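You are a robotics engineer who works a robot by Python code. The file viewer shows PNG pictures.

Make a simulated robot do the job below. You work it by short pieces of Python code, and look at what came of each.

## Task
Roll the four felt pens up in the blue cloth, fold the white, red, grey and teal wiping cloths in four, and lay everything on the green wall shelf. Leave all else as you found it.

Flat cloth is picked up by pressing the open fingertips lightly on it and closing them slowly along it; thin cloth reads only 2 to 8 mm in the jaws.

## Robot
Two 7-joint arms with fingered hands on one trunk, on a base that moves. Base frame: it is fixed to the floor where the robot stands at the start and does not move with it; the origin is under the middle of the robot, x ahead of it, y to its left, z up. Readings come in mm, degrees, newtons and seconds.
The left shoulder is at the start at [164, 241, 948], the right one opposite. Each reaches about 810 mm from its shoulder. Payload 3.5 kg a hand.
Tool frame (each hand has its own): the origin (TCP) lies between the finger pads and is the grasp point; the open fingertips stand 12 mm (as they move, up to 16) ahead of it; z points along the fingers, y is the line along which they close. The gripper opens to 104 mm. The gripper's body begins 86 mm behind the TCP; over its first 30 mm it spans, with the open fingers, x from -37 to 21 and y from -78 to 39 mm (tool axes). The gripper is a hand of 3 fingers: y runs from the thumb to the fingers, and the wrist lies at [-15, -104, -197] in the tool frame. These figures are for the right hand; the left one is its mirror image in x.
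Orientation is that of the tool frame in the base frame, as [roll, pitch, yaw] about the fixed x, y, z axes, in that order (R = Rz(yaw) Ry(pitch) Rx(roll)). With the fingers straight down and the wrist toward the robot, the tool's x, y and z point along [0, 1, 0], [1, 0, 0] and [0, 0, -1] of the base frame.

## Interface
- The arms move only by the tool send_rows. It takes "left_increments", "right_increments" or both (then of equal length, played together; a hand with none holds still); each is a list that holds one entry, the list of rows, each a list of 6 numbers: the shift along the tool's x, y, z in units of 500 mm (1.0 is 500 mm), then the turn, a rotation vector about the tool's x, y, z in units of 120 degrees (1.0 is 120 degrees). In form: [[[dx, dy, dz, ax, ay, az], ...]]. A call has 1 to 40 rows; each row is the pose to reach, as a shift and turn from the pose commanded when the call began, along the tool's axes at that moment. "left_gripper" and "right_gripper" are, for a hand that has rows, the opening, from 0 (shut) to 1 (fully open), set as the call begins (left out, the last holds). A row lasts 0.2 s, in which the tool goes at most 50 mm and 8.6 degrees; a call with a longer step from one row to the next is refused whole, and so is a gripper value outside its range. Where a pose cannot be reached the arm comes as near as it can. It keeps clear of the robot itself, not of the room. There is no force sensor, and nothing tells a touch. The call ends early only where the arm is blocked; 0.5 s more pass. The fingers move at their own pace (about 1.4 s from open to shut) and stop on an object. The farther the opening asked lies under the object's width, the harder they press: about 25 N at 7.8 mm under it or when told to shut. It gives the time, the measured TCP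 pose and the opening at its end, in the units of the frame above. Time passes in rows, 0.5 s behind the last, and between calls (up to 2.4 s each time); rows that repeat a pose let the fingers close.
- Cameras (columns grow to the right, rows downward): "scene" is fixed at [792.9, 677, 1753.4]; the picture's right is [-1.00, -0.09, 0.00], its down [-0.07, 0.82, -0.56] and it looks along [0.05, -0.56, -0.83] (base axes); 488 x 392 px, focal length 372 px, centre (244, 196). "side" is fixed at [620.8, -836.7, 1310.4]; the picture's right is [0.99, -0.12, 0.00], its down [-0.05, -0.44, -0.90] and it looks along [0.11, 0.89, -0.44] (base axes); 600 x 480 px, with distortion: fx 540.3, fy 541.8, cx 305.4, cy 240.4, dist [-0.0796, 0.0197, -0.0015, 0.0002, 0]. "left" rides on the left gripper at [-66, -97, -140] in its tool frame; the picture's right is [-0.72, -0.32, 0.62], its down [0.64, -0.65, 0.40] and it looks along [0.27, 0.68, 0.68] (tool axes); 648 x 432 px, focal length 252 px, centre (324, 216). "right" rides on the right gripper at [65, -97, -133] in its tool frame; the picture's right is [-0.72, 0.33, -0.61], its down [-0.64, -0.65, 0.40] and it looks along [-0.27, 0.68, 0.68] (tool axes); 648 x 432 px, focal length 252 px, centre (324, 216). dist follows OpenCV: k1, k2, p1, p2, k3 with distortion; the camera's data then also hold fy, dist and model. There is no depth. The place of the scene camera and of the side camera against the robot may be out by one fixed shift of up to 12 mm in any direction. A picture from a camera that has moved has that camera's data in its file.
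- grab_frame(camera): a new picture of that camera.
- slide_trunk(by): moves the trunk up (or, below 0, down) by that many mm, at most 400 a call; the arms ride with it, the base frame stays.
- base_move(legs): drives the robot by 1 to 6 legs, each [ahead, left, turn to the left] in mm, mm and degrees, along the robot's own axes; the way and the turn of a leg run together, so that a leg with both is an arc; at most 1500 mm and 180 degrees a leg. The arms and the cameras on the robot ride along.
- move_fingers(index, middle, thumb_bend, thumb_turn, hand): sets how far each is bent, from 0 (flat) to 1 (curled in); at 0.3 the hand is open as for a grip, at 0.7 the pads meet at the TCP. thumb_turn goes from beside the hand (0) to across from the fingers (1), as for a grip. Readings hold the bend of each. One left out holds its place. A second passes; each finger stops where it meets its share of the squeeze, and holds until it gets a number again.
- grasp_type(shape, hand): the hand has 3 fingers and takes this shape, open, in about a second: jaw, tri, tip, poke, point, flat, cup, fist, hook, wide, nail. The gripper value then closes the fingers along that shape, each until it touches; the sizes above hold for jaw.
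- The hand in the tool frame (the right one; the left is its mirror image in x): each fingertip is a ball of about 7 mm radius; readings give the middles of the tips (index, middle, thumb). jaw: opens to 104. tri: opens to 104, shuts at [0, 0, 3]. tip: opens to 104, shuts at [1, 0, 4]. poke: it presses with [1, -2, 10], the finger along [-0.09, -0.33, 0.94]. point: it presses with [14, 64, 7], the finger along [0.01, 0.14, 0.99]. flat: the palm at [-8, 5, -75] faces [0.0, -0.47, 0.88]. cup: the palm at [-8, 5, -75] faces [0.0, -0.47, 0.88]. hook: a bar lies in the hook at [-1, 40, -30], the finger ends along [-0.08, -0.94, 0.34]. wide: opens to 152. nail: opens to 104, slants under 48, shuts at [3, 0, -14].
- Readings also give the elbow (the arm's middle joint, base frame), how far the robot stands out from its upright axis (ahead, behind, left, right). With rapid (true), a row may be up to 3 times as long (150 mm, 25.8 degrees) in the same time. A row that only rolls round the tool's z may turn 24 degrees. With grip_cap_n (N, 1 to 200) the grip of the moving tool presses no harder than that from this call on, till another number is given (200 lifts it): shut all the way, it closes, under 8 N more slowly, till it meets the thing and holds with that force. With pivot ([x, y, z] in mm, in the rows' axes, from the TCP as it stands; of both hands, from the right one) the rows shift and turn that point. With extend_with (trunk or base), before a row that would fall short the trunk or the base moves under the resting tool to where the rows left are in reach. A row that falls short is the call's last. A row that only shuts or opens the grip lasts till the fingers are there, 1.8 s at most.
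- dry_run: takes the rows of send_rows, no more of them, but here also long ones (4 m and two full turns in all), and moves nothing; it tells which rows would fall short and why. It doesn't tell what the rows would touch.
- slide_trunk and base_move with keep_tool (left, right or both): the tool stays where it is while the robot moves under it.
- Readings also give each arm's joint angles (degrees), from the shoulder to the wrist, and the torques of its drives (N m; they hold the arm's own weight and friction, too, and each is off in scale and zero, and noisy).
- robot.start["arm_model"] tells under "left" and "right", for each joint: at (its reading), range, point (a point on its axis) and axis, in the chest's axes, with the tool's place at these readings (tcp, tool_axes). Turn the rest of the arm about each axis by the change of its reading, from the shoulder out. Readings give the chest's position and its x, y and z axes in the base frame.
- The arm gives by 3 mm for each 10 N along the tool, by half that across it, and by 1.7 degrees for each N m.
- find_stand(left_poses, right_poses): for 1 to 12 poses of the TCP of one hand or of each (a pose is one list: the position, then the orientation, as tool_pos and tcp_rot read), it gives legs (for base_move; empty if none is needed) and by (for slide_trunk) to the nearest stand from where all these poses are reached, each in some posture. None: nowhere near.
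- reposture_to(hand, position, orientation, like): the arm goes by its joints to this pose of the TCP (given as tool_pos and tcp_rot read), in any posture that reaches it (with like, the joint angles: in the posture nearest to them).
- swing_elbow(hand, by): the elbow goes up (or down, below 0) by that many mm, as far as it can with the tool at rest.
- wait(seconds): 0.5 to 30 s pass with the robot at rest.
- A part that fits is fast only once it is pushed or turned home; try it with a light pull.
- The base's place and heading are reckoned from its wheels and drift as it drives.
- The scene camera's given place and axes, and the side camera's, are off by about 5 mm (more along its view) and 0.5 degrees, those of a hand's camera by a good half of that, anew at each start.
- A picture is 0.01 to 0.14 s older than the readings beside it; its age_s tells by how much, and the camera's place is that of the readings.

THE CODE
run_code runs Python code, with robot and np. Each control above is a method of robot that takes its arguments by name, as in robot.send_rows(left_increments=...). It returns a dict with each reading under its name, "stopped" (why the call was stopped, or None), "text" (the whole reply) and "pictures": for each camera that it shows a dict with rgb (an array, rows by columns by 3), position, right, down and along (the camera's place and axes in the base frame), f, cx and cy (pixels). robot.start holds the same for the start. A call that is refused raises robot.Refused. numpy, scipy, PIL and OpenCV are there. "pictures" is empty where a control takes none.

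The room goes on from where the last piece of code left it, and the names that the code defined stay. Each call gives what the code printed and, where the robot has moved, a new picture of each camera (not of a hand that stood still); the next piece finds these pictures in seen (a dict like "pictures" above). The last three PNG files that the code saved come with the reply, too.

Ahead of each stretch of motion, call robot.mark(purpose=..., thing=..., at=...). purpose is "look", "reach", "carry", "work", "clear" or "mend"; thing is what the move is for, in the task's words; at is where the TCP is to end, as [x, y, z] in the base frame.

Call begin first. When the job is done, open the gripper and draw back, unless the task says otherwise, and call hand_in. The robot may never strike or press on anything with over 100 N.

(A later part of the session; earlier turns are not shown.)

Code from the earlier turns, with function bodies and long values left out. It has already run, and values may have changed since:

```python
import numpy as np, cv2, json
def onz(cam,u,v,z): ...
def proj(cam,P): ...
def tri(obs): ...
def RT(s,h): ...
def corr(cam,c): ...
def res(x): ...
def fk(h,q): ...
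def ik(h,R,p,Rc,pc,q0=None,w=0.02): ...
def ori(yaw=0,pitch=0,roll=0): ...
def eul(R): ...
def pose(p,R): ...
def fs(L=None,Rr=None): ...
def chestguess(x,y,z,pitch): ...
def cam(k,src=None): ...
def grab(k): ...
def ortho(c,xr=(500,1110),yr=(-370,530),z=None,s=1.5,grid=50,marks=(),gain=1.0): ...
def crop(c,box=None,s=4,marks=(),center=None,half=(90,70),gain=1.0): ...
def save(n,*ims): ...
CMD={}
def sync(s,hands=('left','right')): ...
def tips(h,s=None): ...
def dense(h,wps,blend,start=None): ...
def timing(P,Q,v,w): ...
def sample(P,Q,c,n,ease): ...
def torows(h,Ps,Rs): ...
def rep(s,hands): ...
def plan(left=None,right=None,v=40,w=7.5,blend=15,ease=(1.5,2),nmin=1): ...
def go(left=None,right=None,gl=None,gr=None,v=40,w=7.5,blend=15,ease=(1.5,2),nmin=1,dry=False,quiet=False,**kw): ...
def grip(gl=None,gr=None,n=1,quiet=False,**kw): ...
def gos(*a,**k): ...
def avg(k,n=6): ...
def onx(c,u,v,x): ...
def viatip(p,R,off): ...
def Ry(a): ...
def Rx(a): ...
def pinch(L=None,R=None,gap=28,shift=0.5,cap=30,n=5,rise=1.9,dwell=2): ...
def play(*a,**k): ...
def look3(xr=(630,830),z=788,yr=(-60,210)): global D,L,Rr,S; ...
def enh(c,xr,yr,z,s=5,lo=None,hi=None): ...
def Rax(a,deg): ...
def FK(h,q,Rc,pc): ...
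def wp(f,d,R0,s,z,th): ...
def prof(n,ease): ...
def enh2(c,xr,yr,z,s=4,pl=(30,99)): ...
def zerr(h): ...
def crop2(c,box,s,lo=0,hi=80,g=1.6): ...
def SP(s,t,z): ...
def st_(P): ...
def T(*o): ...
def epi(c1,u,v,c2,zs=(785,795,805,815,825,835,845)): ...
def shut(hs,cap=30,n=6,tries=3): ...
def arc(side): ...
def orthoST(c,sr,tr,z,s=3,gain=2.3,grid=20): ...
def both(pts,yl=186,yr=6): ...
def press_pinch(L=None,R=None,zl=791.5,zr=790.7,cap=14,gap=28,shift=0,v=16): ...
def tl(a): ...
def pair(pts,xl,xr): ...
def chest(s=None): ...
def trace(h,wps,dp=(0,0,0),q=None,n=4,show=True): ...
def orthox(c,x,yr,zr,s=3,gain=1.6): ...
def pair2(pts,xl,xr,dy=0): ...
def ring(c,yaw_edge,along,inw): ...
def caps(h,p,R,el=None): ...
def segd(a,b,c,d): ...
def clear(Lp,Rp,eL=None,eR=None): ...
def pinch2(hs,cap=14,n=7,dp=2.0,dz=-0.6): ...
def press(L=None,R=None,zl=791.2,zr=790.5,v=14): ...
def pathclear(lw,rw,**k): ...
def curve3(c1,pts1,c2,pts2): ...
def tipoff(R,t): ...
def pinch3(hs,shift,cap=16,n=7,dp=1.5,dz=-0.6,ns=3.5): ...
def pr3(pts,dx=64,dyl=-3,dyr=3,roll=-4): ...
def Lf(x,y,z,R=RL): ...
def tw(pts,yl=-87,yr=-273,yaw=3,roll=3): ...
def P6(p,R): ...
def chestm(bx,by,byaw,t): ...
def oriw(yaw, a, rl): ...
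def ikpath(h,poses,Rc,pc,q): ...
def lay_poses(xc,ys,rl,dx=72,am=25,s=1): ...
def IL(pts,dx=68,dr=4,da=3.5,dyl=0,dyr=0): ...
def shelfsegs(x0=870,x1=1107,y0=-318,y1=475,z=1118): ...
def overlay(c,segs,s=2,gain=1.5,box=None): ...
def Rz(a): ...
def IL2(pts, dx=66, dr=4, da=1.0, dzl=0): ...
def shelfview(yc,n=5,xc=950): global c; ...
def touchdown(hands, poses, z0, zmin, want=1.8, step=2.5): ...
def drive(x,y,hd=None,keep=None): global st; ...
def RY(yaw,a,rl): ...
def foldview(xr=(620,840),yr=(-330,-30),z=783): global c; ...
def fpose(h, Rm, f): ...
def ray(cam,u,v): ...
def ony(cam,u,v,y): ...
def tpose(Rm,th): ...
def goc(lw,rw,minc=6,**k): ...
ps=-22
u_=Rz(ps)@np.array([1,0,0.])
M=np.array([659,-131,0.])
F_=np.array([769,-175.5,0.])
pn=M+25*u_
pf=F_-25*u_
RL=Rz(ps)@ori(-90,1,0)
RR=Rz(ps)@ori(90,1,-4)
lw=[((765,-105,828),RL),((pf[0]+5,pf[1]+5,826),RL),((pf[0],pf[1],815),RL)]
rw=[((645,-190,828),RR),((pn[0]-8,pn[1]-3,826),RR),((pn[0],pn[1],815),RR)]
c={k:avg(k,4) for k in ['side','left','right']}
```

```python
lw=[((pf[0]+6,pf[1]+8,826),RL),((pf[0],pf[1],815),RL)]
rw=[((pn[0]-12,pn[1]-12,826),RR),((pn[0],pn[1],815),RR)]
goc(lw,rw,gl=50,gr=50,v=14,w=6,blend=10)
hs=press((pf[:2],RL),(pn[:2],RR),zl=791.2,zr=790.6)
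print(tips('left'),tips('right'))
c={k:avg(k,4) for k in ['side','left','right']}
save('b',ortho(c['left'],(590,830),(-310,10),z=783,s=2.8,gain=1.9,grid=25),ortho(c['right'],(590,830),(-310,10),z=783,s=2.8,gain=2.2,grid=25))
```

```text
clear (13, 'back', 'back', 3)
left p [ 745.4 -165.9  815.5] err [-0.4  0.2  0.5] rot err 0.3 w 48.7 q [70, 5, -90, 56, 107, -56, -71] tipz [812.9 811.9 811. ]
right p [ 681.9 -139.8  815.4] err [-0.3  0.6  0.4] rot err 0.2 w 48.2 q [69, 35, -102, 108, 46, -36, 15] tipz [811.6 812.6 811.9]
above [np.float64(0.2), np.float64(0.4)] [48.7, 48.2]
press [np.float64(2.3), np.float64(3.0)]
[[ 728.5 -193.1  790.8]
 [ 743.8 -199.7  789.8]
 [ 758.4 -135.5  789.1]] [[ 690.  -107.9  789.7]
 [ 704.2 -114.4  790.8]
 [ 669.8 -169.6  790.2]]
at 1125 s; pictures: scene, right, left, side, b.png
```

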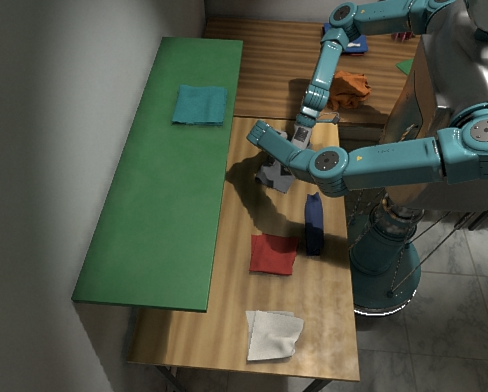

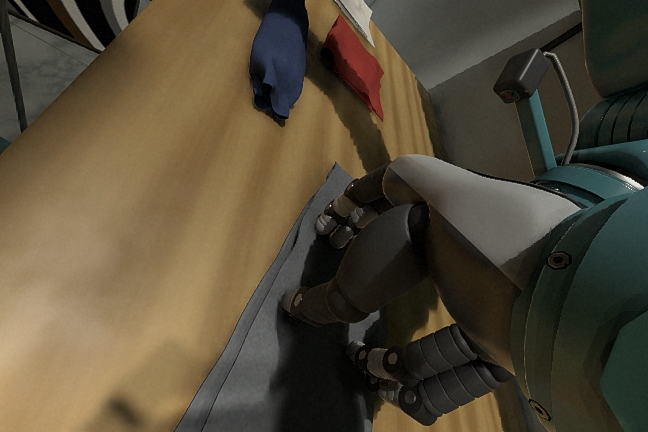

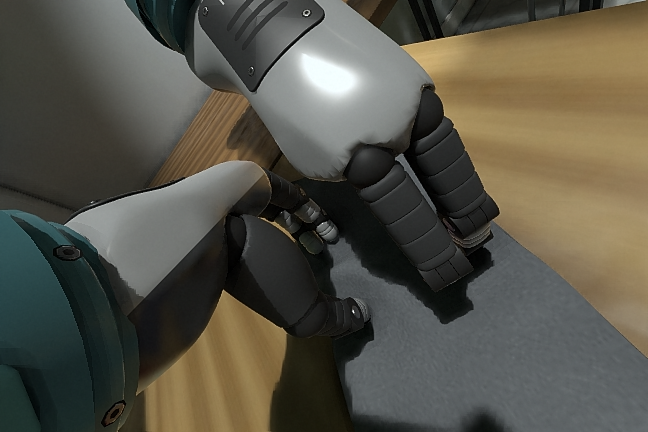

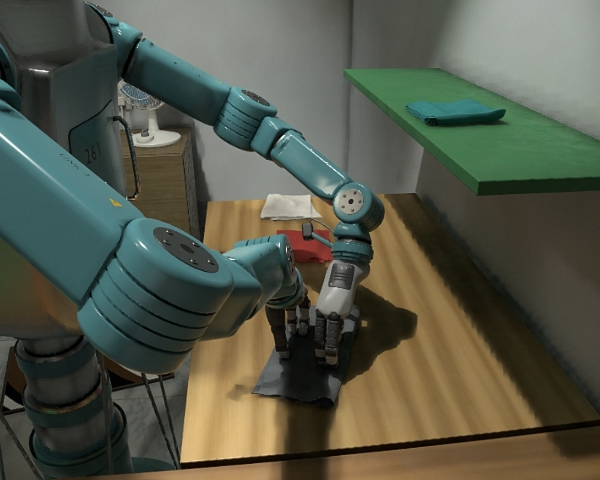

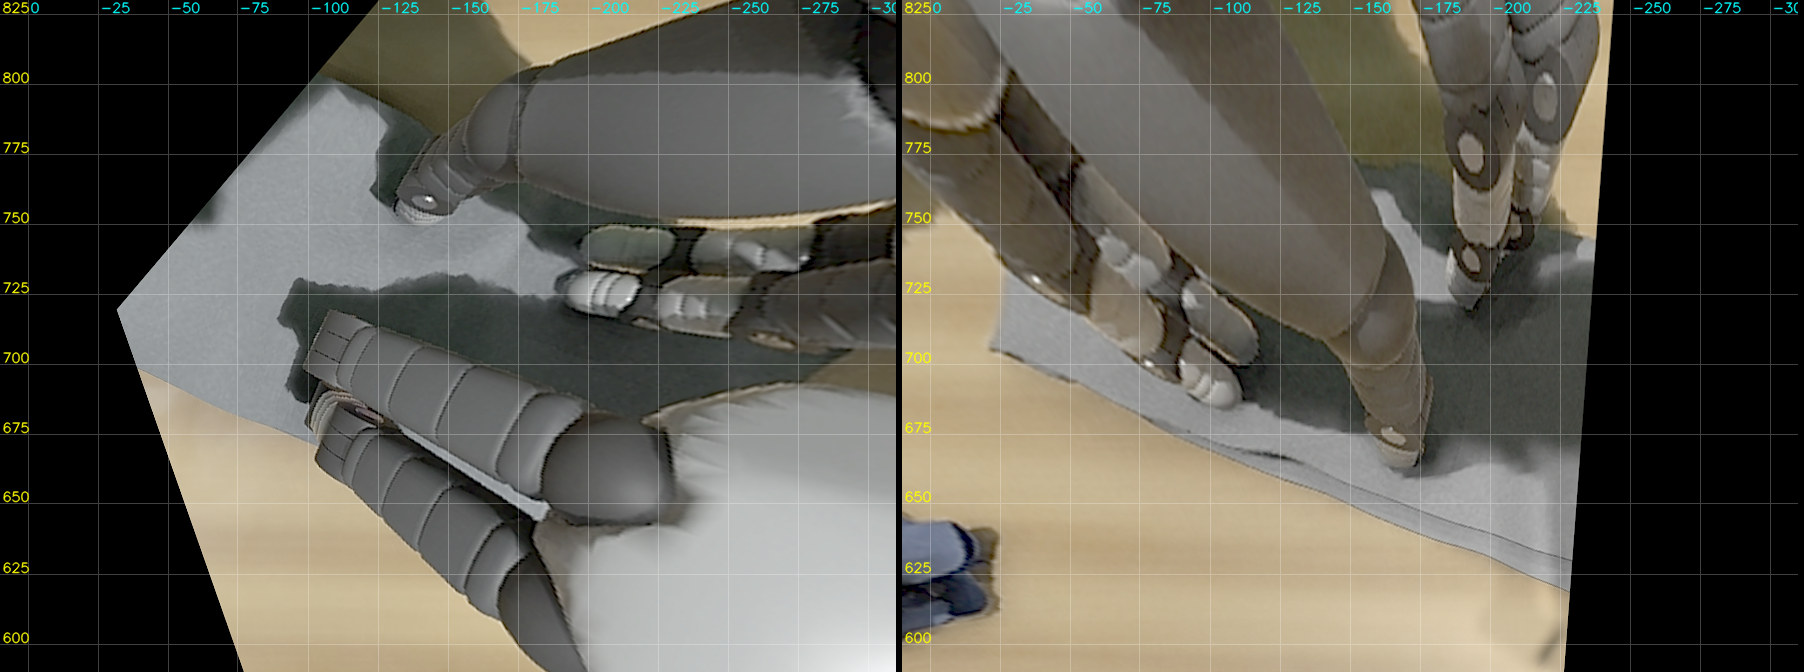

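```python
robot.mark(purpose='work',thing='grey wiping cloth',at=[746,-166,790])
pinch2(hs,cap=18,dp=2.0,dz=-1.3)
print(tips('left'),tips('right'))
c={k:avg(k,4) for k in ['side','left','right']}
save('b',ortho(c['left'],(590,830),(-310,10),z=783,s=2.8,gain=1.9,grid=25),ortho(c['right'],(590,830),(-310,10),z=783,s=2.8,gain=2.2,grid=25))
save('c',crop(c['right'],box=(200,140,400,432),s=3.3,gain=2.8),crop(c['side'],center=(700,-170,805),half=(60,60),s=8,gain=1.5))
```

```text
[('left', 12.3, np.float64(4.5), [[-6.3, 10.8, 3.8], [11.1, 8.5, 4.2], [-0.8, -20.6, 3.1]]), ('right', 7.3, np.float64(5.1), [[6.2, 9.0, 5.5], [-11.3, 8.3, 4.0], [-0.6, -16.9, 3.1]])]
[('left', 0.8, np.float64(3.4), [[-7.3, 1.8, 3.2], [10.6, 2.7, 3.0], [-0.3, -12.8, 2.3]]), ('right', 0.0, np.float64(5.4), [[7.3, 2.7, 4.4], [-10.5, 4.1, 5.3], [-1.1, -14.0, 3.6]])]
[[ 737.3 -166.3  790.9]
 [ 753.5 -173.8  791.2]
 [ 749.3 -155.4  791. ]] [[ 677.7 -133.2  790.6]
 [ 694.7 -138.7  791.2]
 [ 679.1 -151.9  791.1]]
at 1128 s; pictures: scene, right, left, side, b.png, c.png
```

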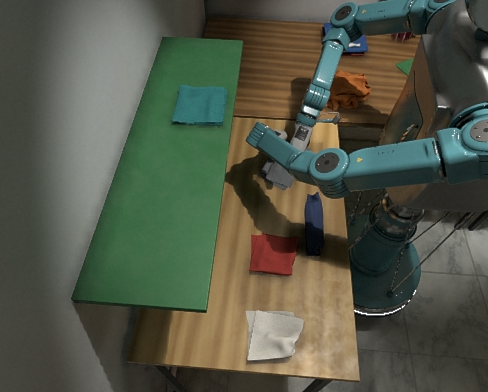

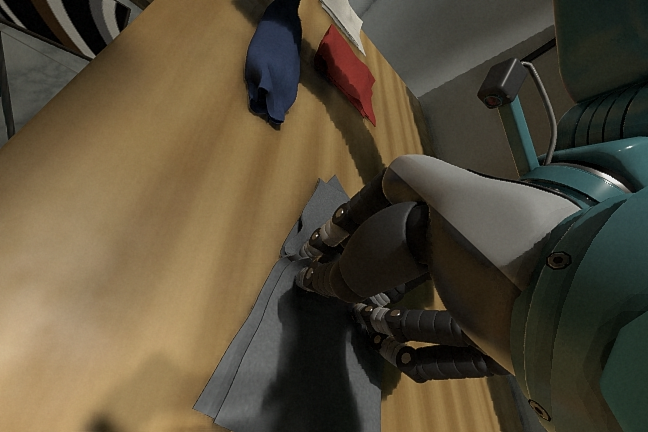

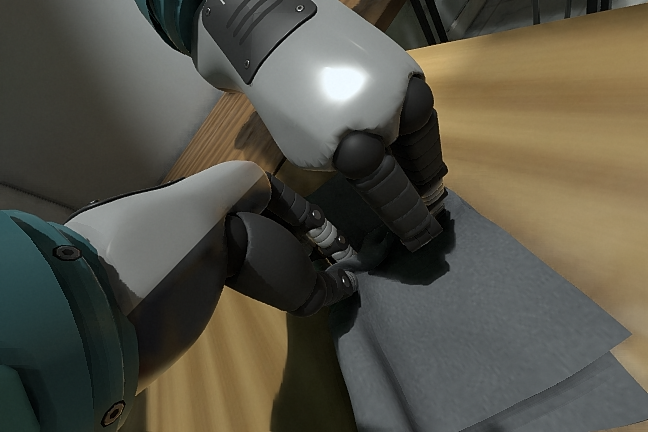

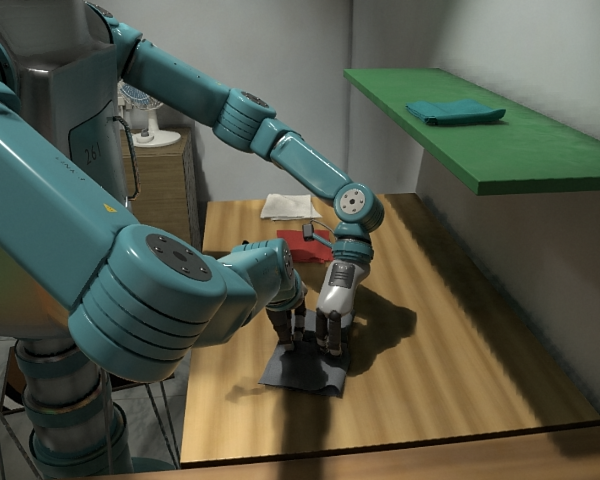

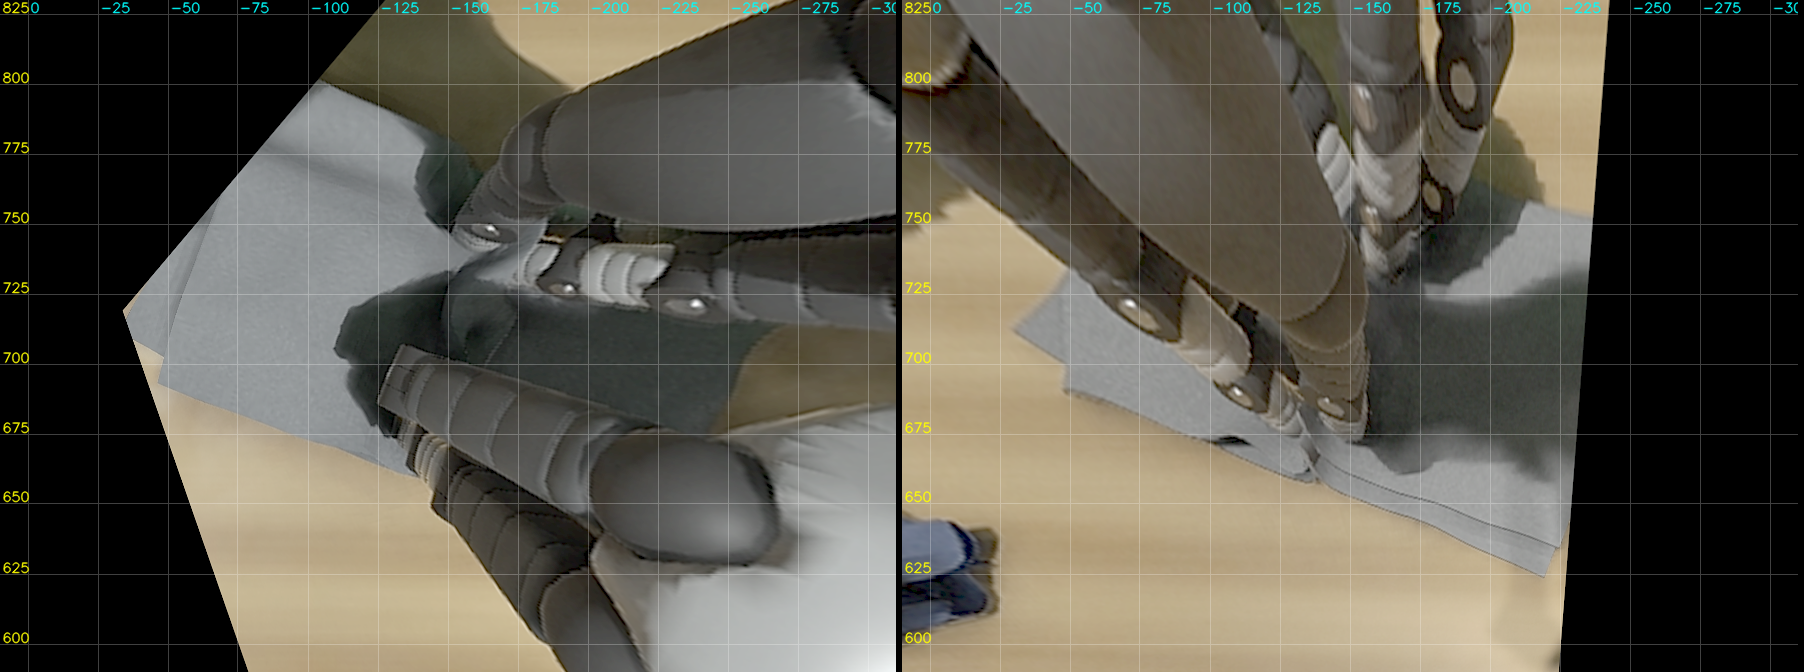

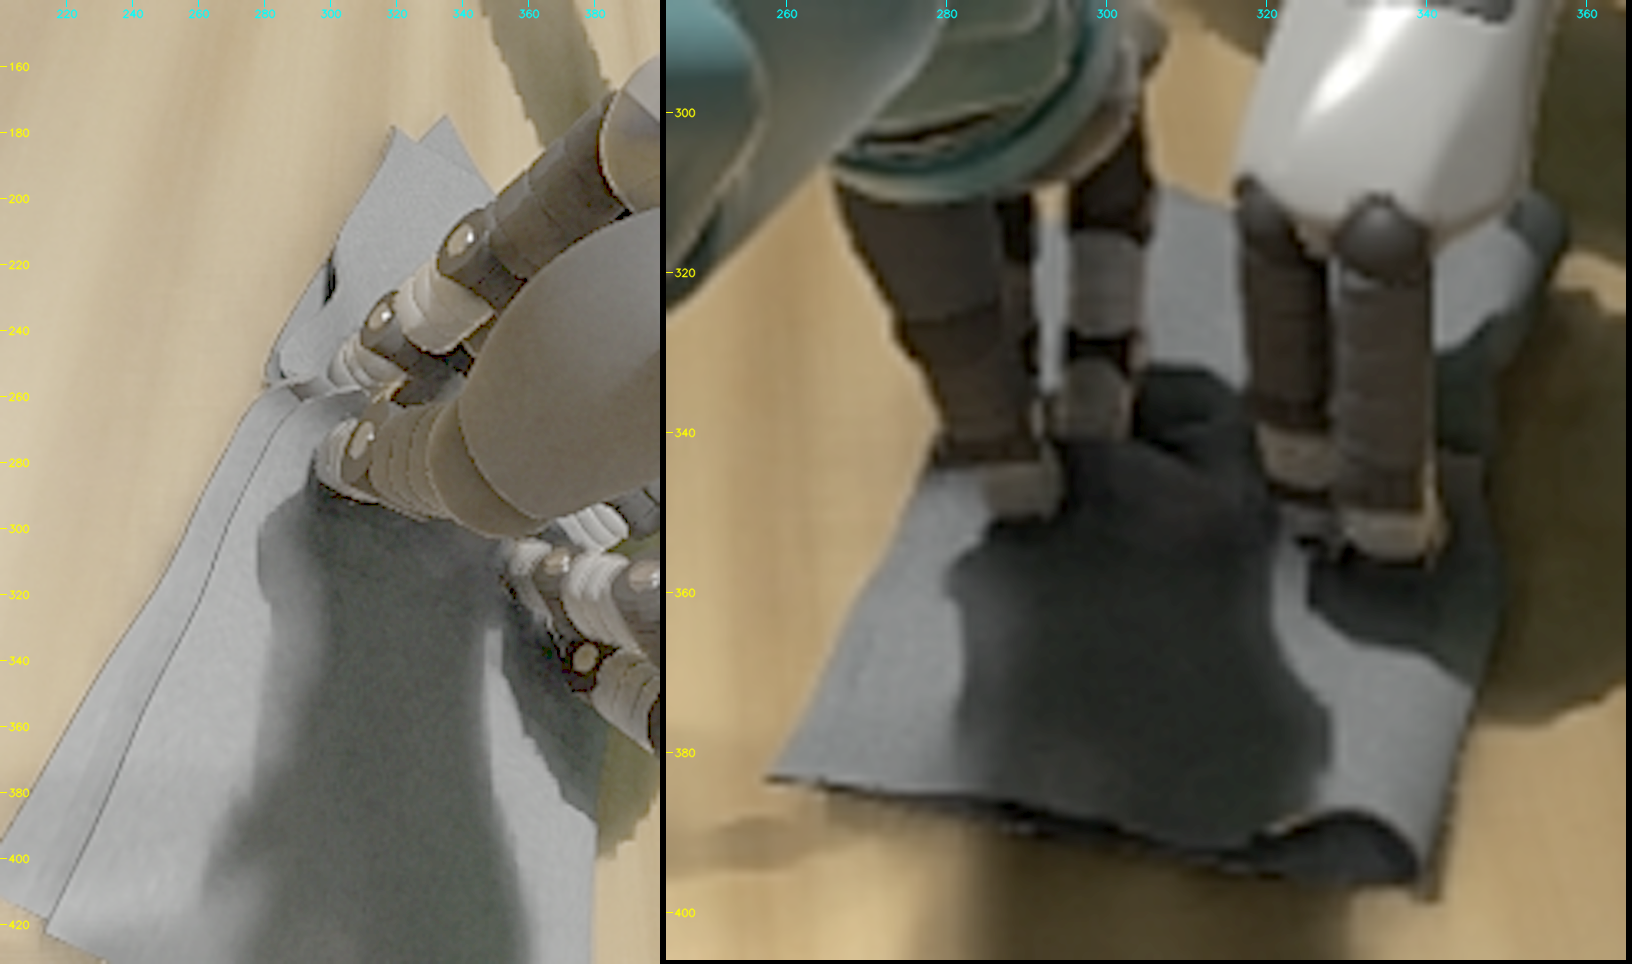

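```python
robot.mark(purpose='work',thing='grey wiping cloth',at=[746,-166,826])
gos([((pf[0],pf[1],826),RL)],[((pn[0],pn[1],826),RR)],v=8)
c={k:avg(k,4) for k in ['side','left','right']}
save('b',ortho(c['left'],(590,830),(-310,10),z=783,s=2.8,gain=1.9,grid=25),ortho(c['right'],(590,830),(-310,10),z=783,s=2.8,gain=2.2,grid=25))
save('c',crop(c['right'],box=(200,140,400,432),s=3.3,gain=2.8),crop(c['side'],center=(700,-170,805),half=(60,60),s=8,gain=1.5))
```

```text
left p [ 745.  -165.8  826.3] err [-0.8  0.3  0.3] rot err 0.3 w 0.0 q [72, 6, -91, 59, 107, -55, -69] tipz [823.  822.  822.6]
right p [ 682.3 -140.2  826.3] err [0.1 0.2 0.3] rot err 0.3 w 0.0 q [71, 36, -102, 110, 46, -37, 16] tipz [821.8 821.9 822.5]
at 1130 s; pictures: scene, right, left, side, b.png, c.png
```

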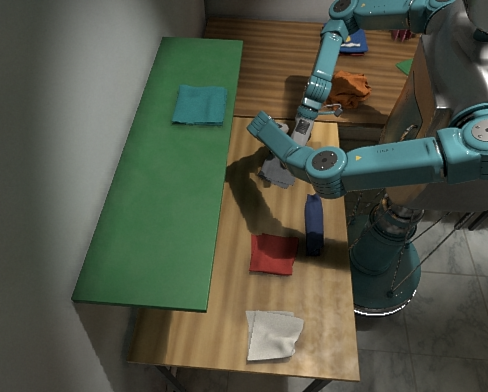

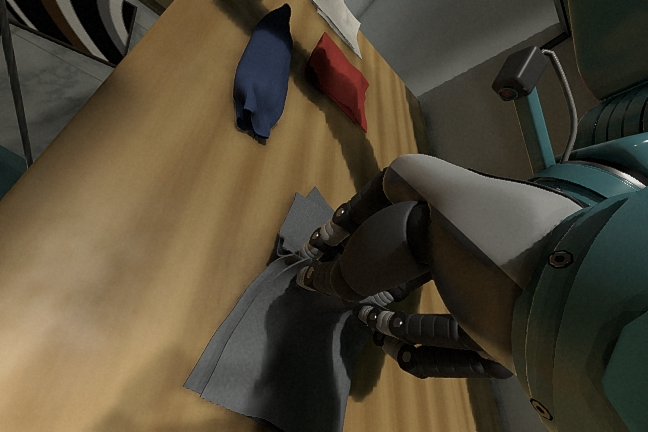

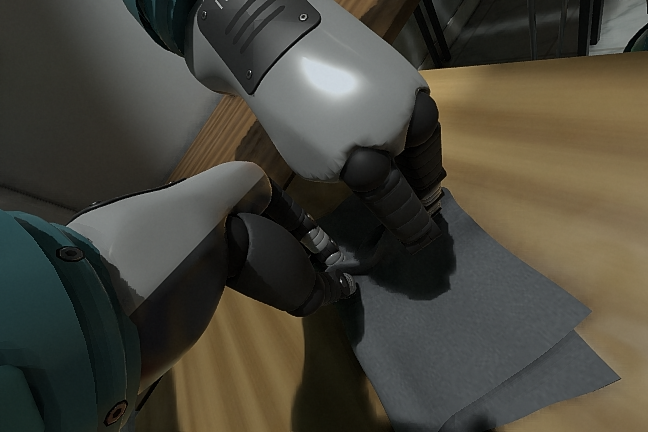

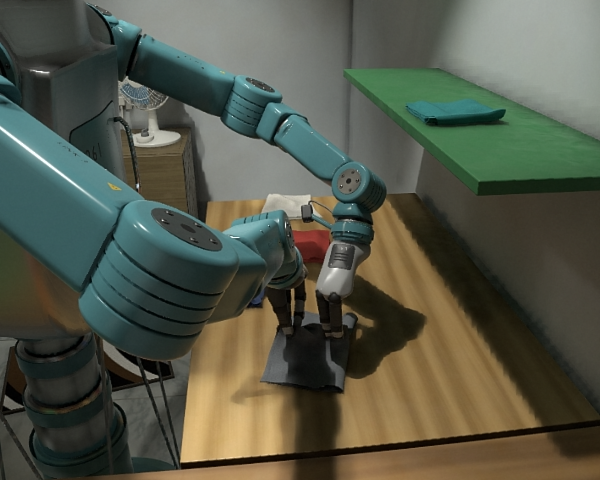

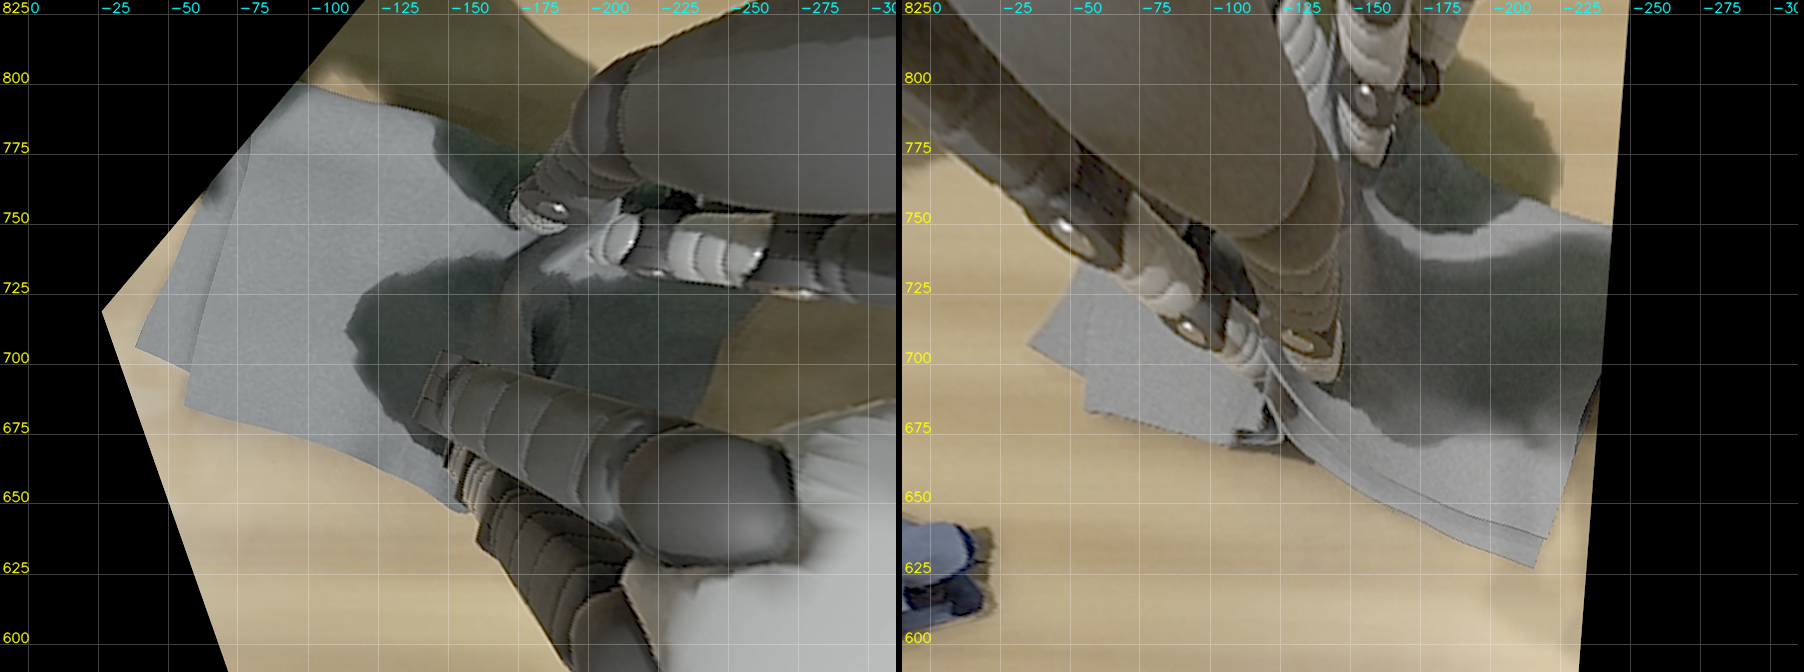

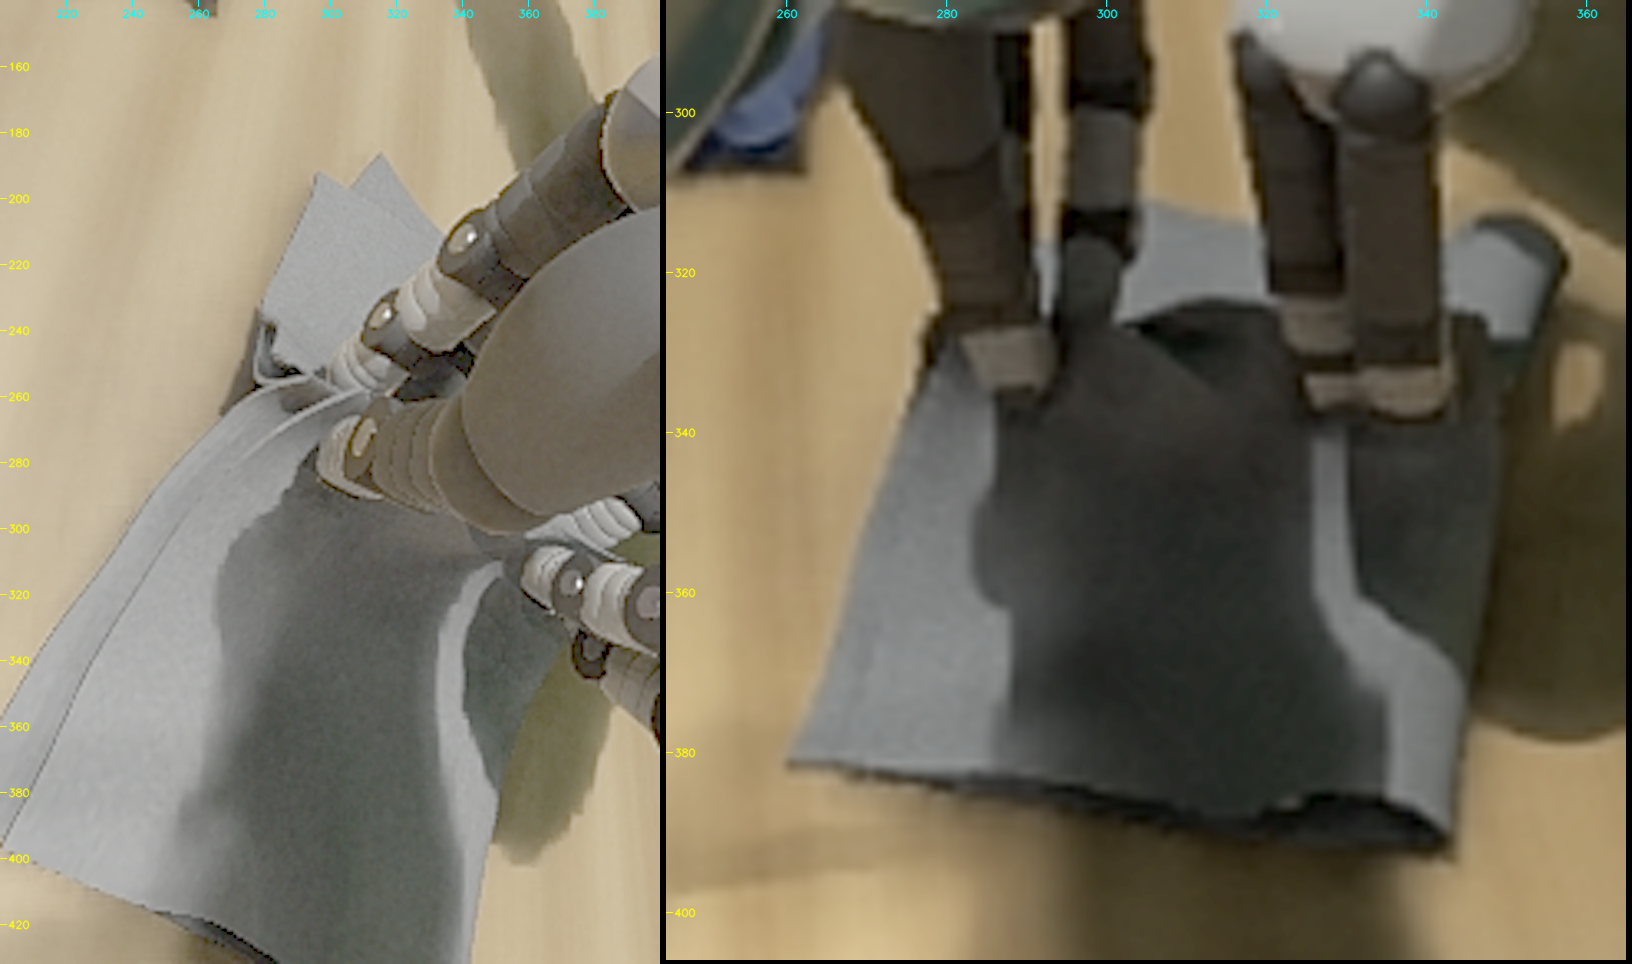

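```python
robot.mark(purpose='work',thing='grey wiping cloth',at=[735,-160,945])
lw,rw=IL2([(714,-153,880,0,0,-22),(708,-150,945,0,4,-18)],dx=68.6,dr=4,da=1)
goc(lw,rw,v=14,w=4,blend=15,ease=(2,3))
c={k:avg(k,4) for k in ['side','left','right','scene']}
save('c',crop(c['right'],box=(160,140,420,432),s=3,gain=2.6),crop(c['side'],center=(705,-150,890),half=(60,60),s=7,gain=1.5))
save('b',crop(c['left'],box=(260,140,648,432),s=2.6,gain=2),crop(c['scene'],center=(705,-150,890),half=(45,45),s=8,gain=1.5))
```

```text
clear (19, 'cam', 'back', 10)
left p [ 740.1 -160.8  945.2] err [-0.5 -0.2  0.2] rot err 0.1 w 0.0 q [84, 16, -90, 83, 103, -54, -47] tipz [941.7 941.6 941.5]
right p [ 675.5 -139.3  945. ] err [0.1 0.1 0. ] rot err 0.3 w 0.0 q [86, 40, -98, 125, 58, -47, 16] tipz [940.1 941.3 941.3]
at 1133 s; pictures: scene, right, left, side, c.png, b.png
```

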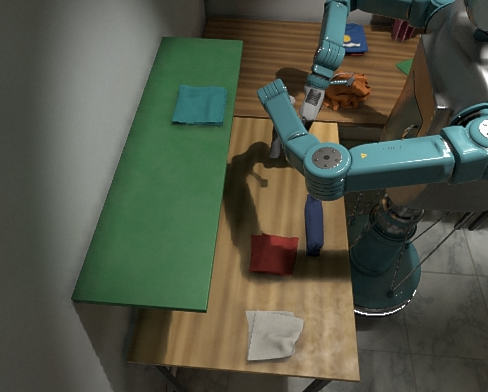

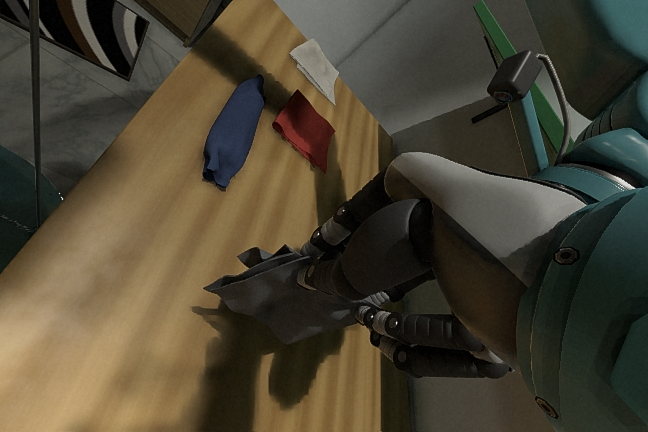

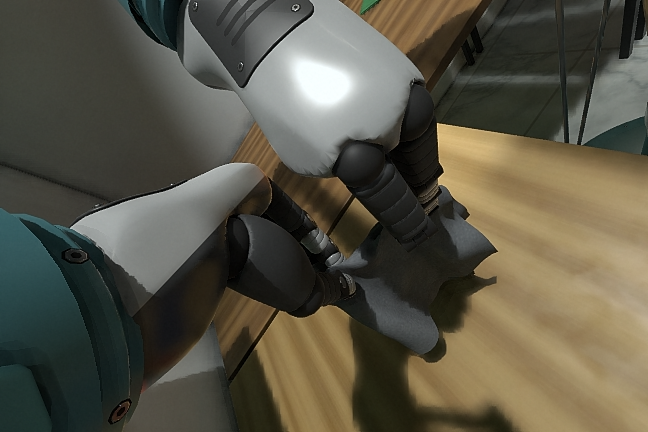

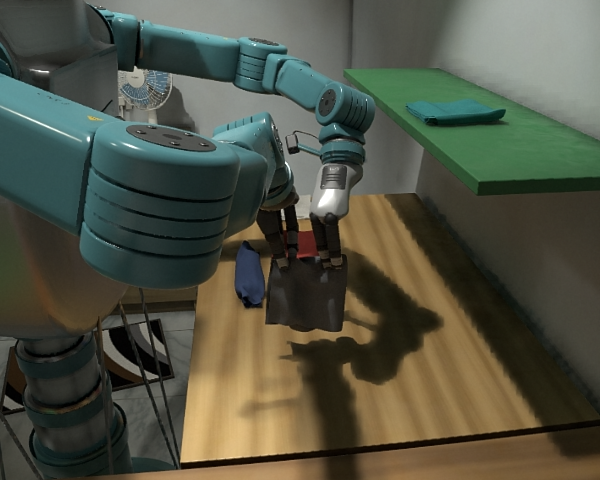

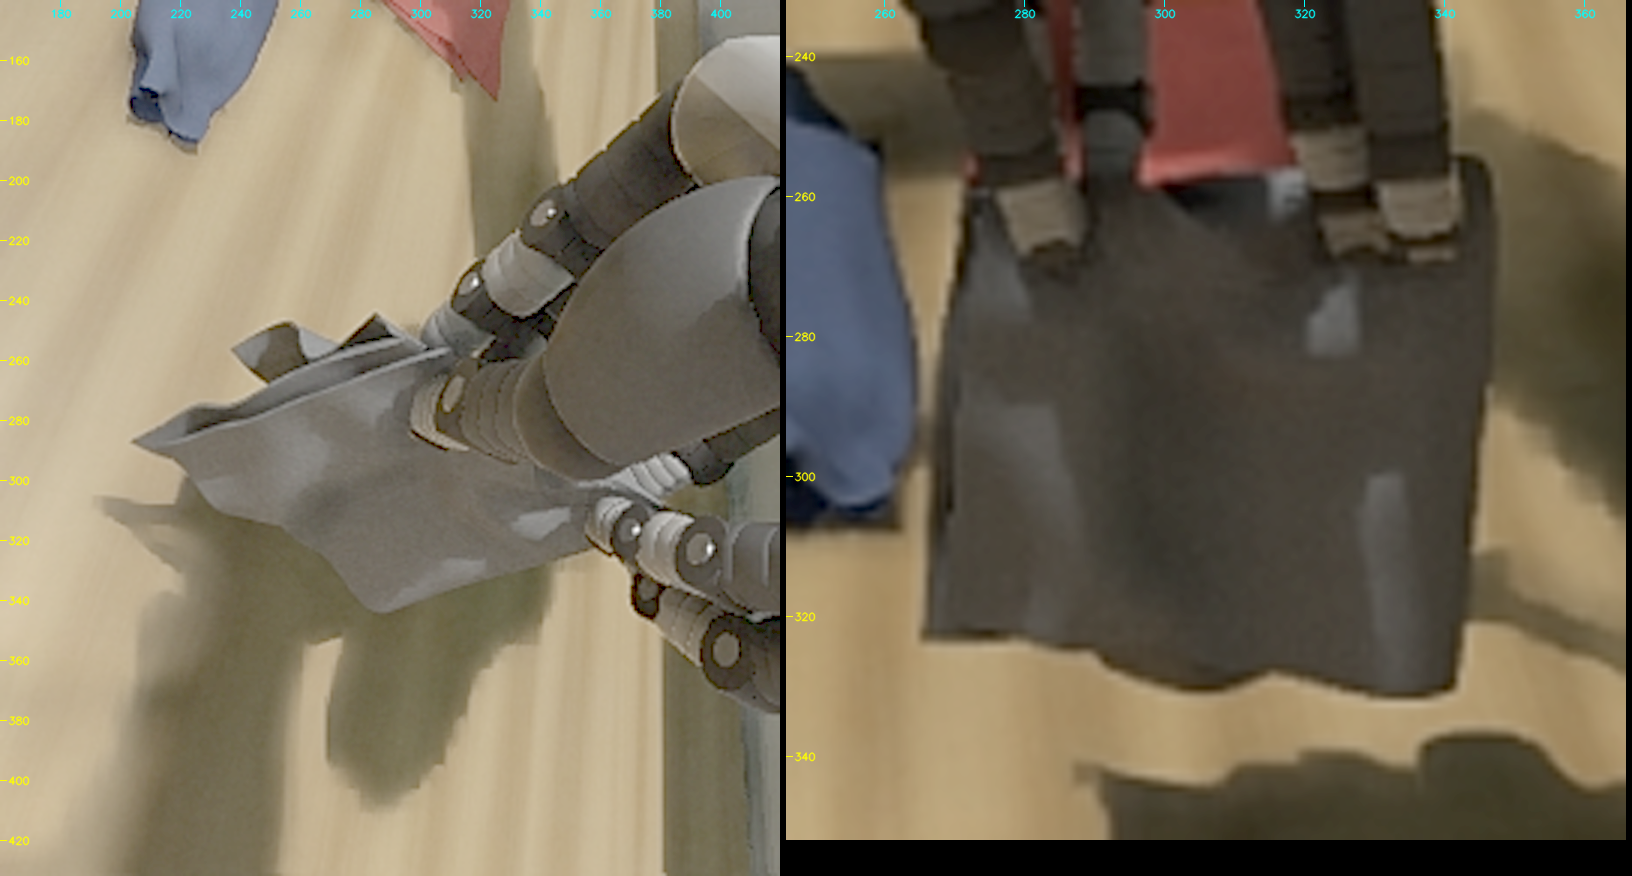

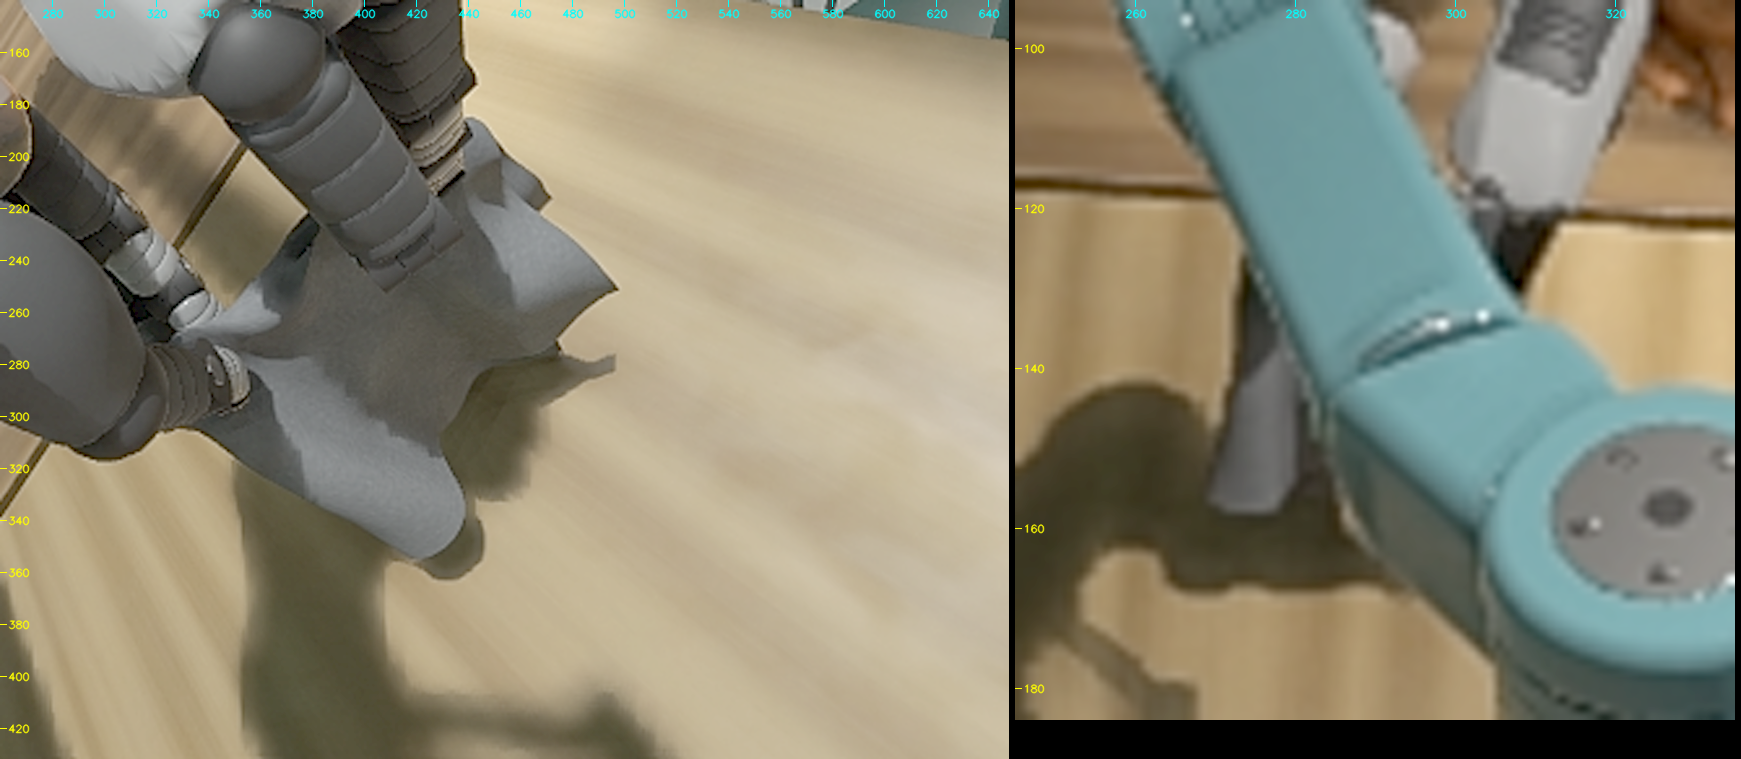

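```python
robot.mark(purpose='carry',thing='grey wiping cloth',at=[834,192,1262])
lw,rw=IL2([(682,-110,1080,0,12,-7),(696,-10,1230,3,18,-1),(742,67,1262,5,20,0)],dx=68.6,dr=4,da=3)
goc(lw,rw,v=24,w=4,blend=50,ease=(3,4))
drive(350,50)
c={k:avg(k,4) for k in ['side','left','right','scene']}
save('c',crop(c['right'],box=(160,140,420,432),s=3,gain=2.6),crop(c['side'],center=(830,190,1200),half=(70,60),s=7,gain=1.5))
print(CMD['left'][1],CMD['right'][1])
```

```text
clear (19, 'back', 'back', 14)
left p [ 775.7   67.5 1262.4] err [-0.6  0.5  0.4] rot err 0.4 w 0.0 q [119, 50, -77, 99, 114, -78, -37] tipz [1257.1 1262.3 1259.8]
right p [ 707.6   67.7 1262. ] err [-0.1  0.7 -0. ] rot err 0.3 w 0.0 q [118, 3, -75, 89, 94, -59, -10] tipz [1255.9 1262.3 1256.4]
base None [351.1, 56.1, -4.1] [833.6, 196.0, 1262.5] [765.7, 196.3, 1262.0]
[ 833.6  196.  1262.5] [ 765.7  196.3 1262. ]
at 1139 s; pictures: scene, right, left, side, c.png
```

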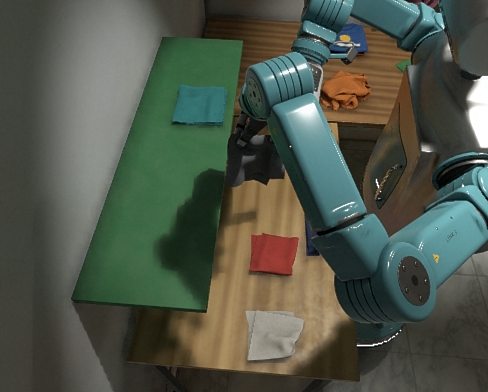

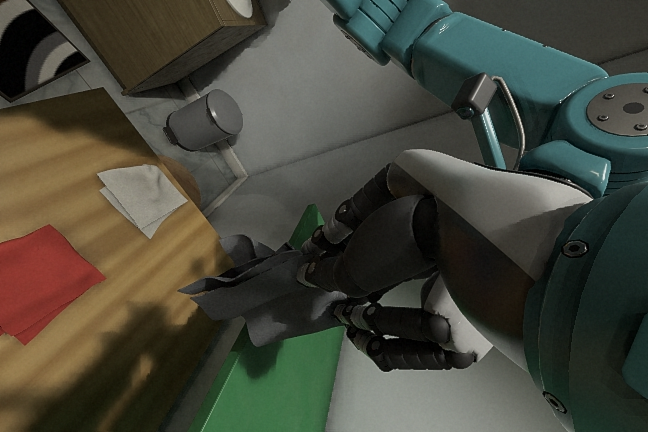

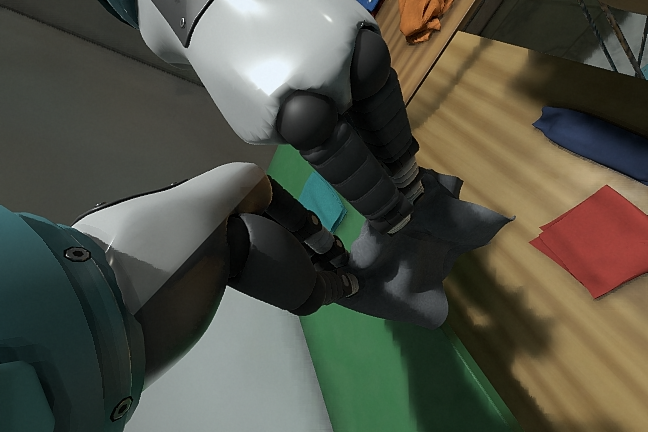

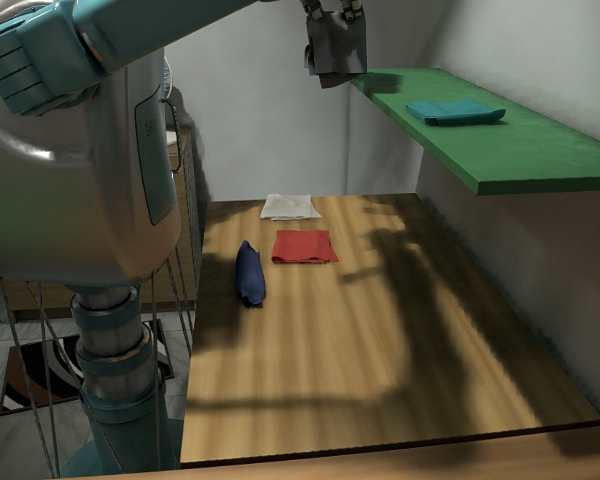

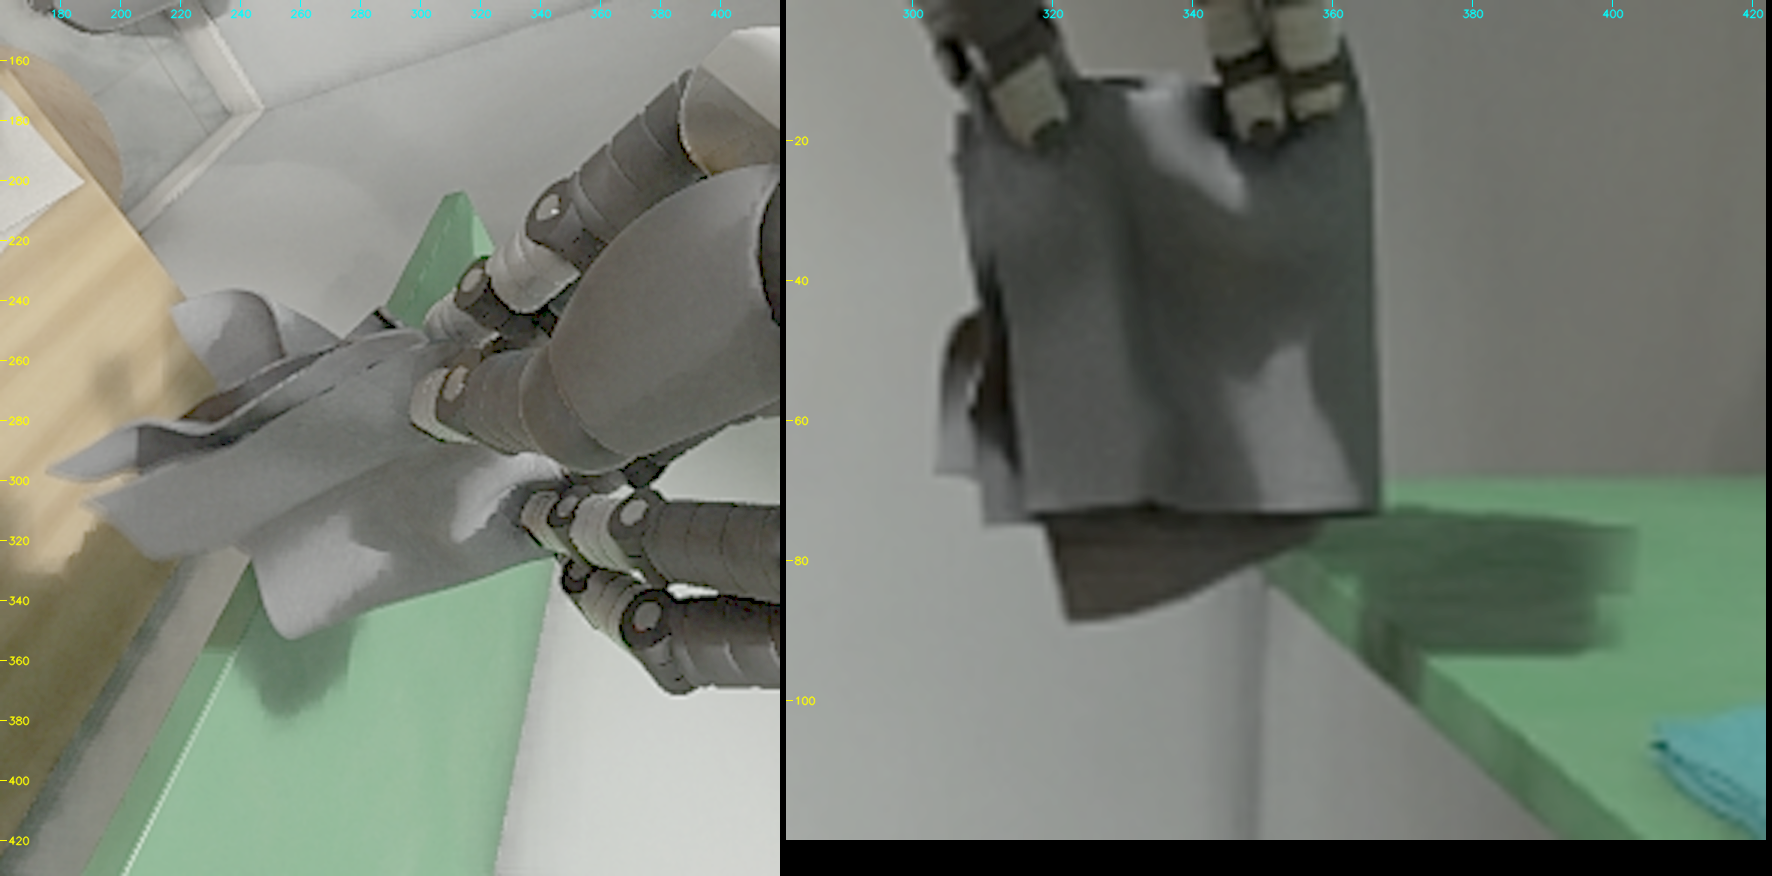

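```python
ys=70
robot.mark(purpose='carry',thing='grey wiping cloth',at=[984,ys,1140])
lw,rw=IL([(850,ys+132,1276,6,20),(900,ys+138,1276,7,20),(949,ys+142,1272,9,21)],dx=68.6)
goc(lw,rw,v=14,w=3,blend=20,ease=(3,5))
c={k:avg(k,4) for k in ['side','left','right','scene']}
save('c',crop(c['right'],box=(160,140,420,432),s=3,gain=2.6),crop(c['side'],center=(950,200,1200),half=(60,55),s=7,gain=1.5))
save('b',crop(c['left'],box=(260,140,648,432),s=2.6,gain=2),crop(c['scene'],center=(950,200,1190),half=(50,50),s=8,gain=1.5))
```

```text
clear (19, 'back', 'back', 0)
left p [ 983.2  212.6 1272. ] err [-0.1  0.6  0. ] rot err 0.1 w 0.0 q [117, 27, -78, 48, 109, -86, -64] tipz [1266.5 1272.1 1270.2]
right p [ 914.6  211.4 1272.3] err [-0.1 -0.6  0.3] rot err 0.1 w 0.0 q [117, -13, -80, 37, 118, -58, -55] tipz [1266.3 1273.1 1265.8]
at 1144 s; pictures: scene, right, left, side, c.png, b.png
```

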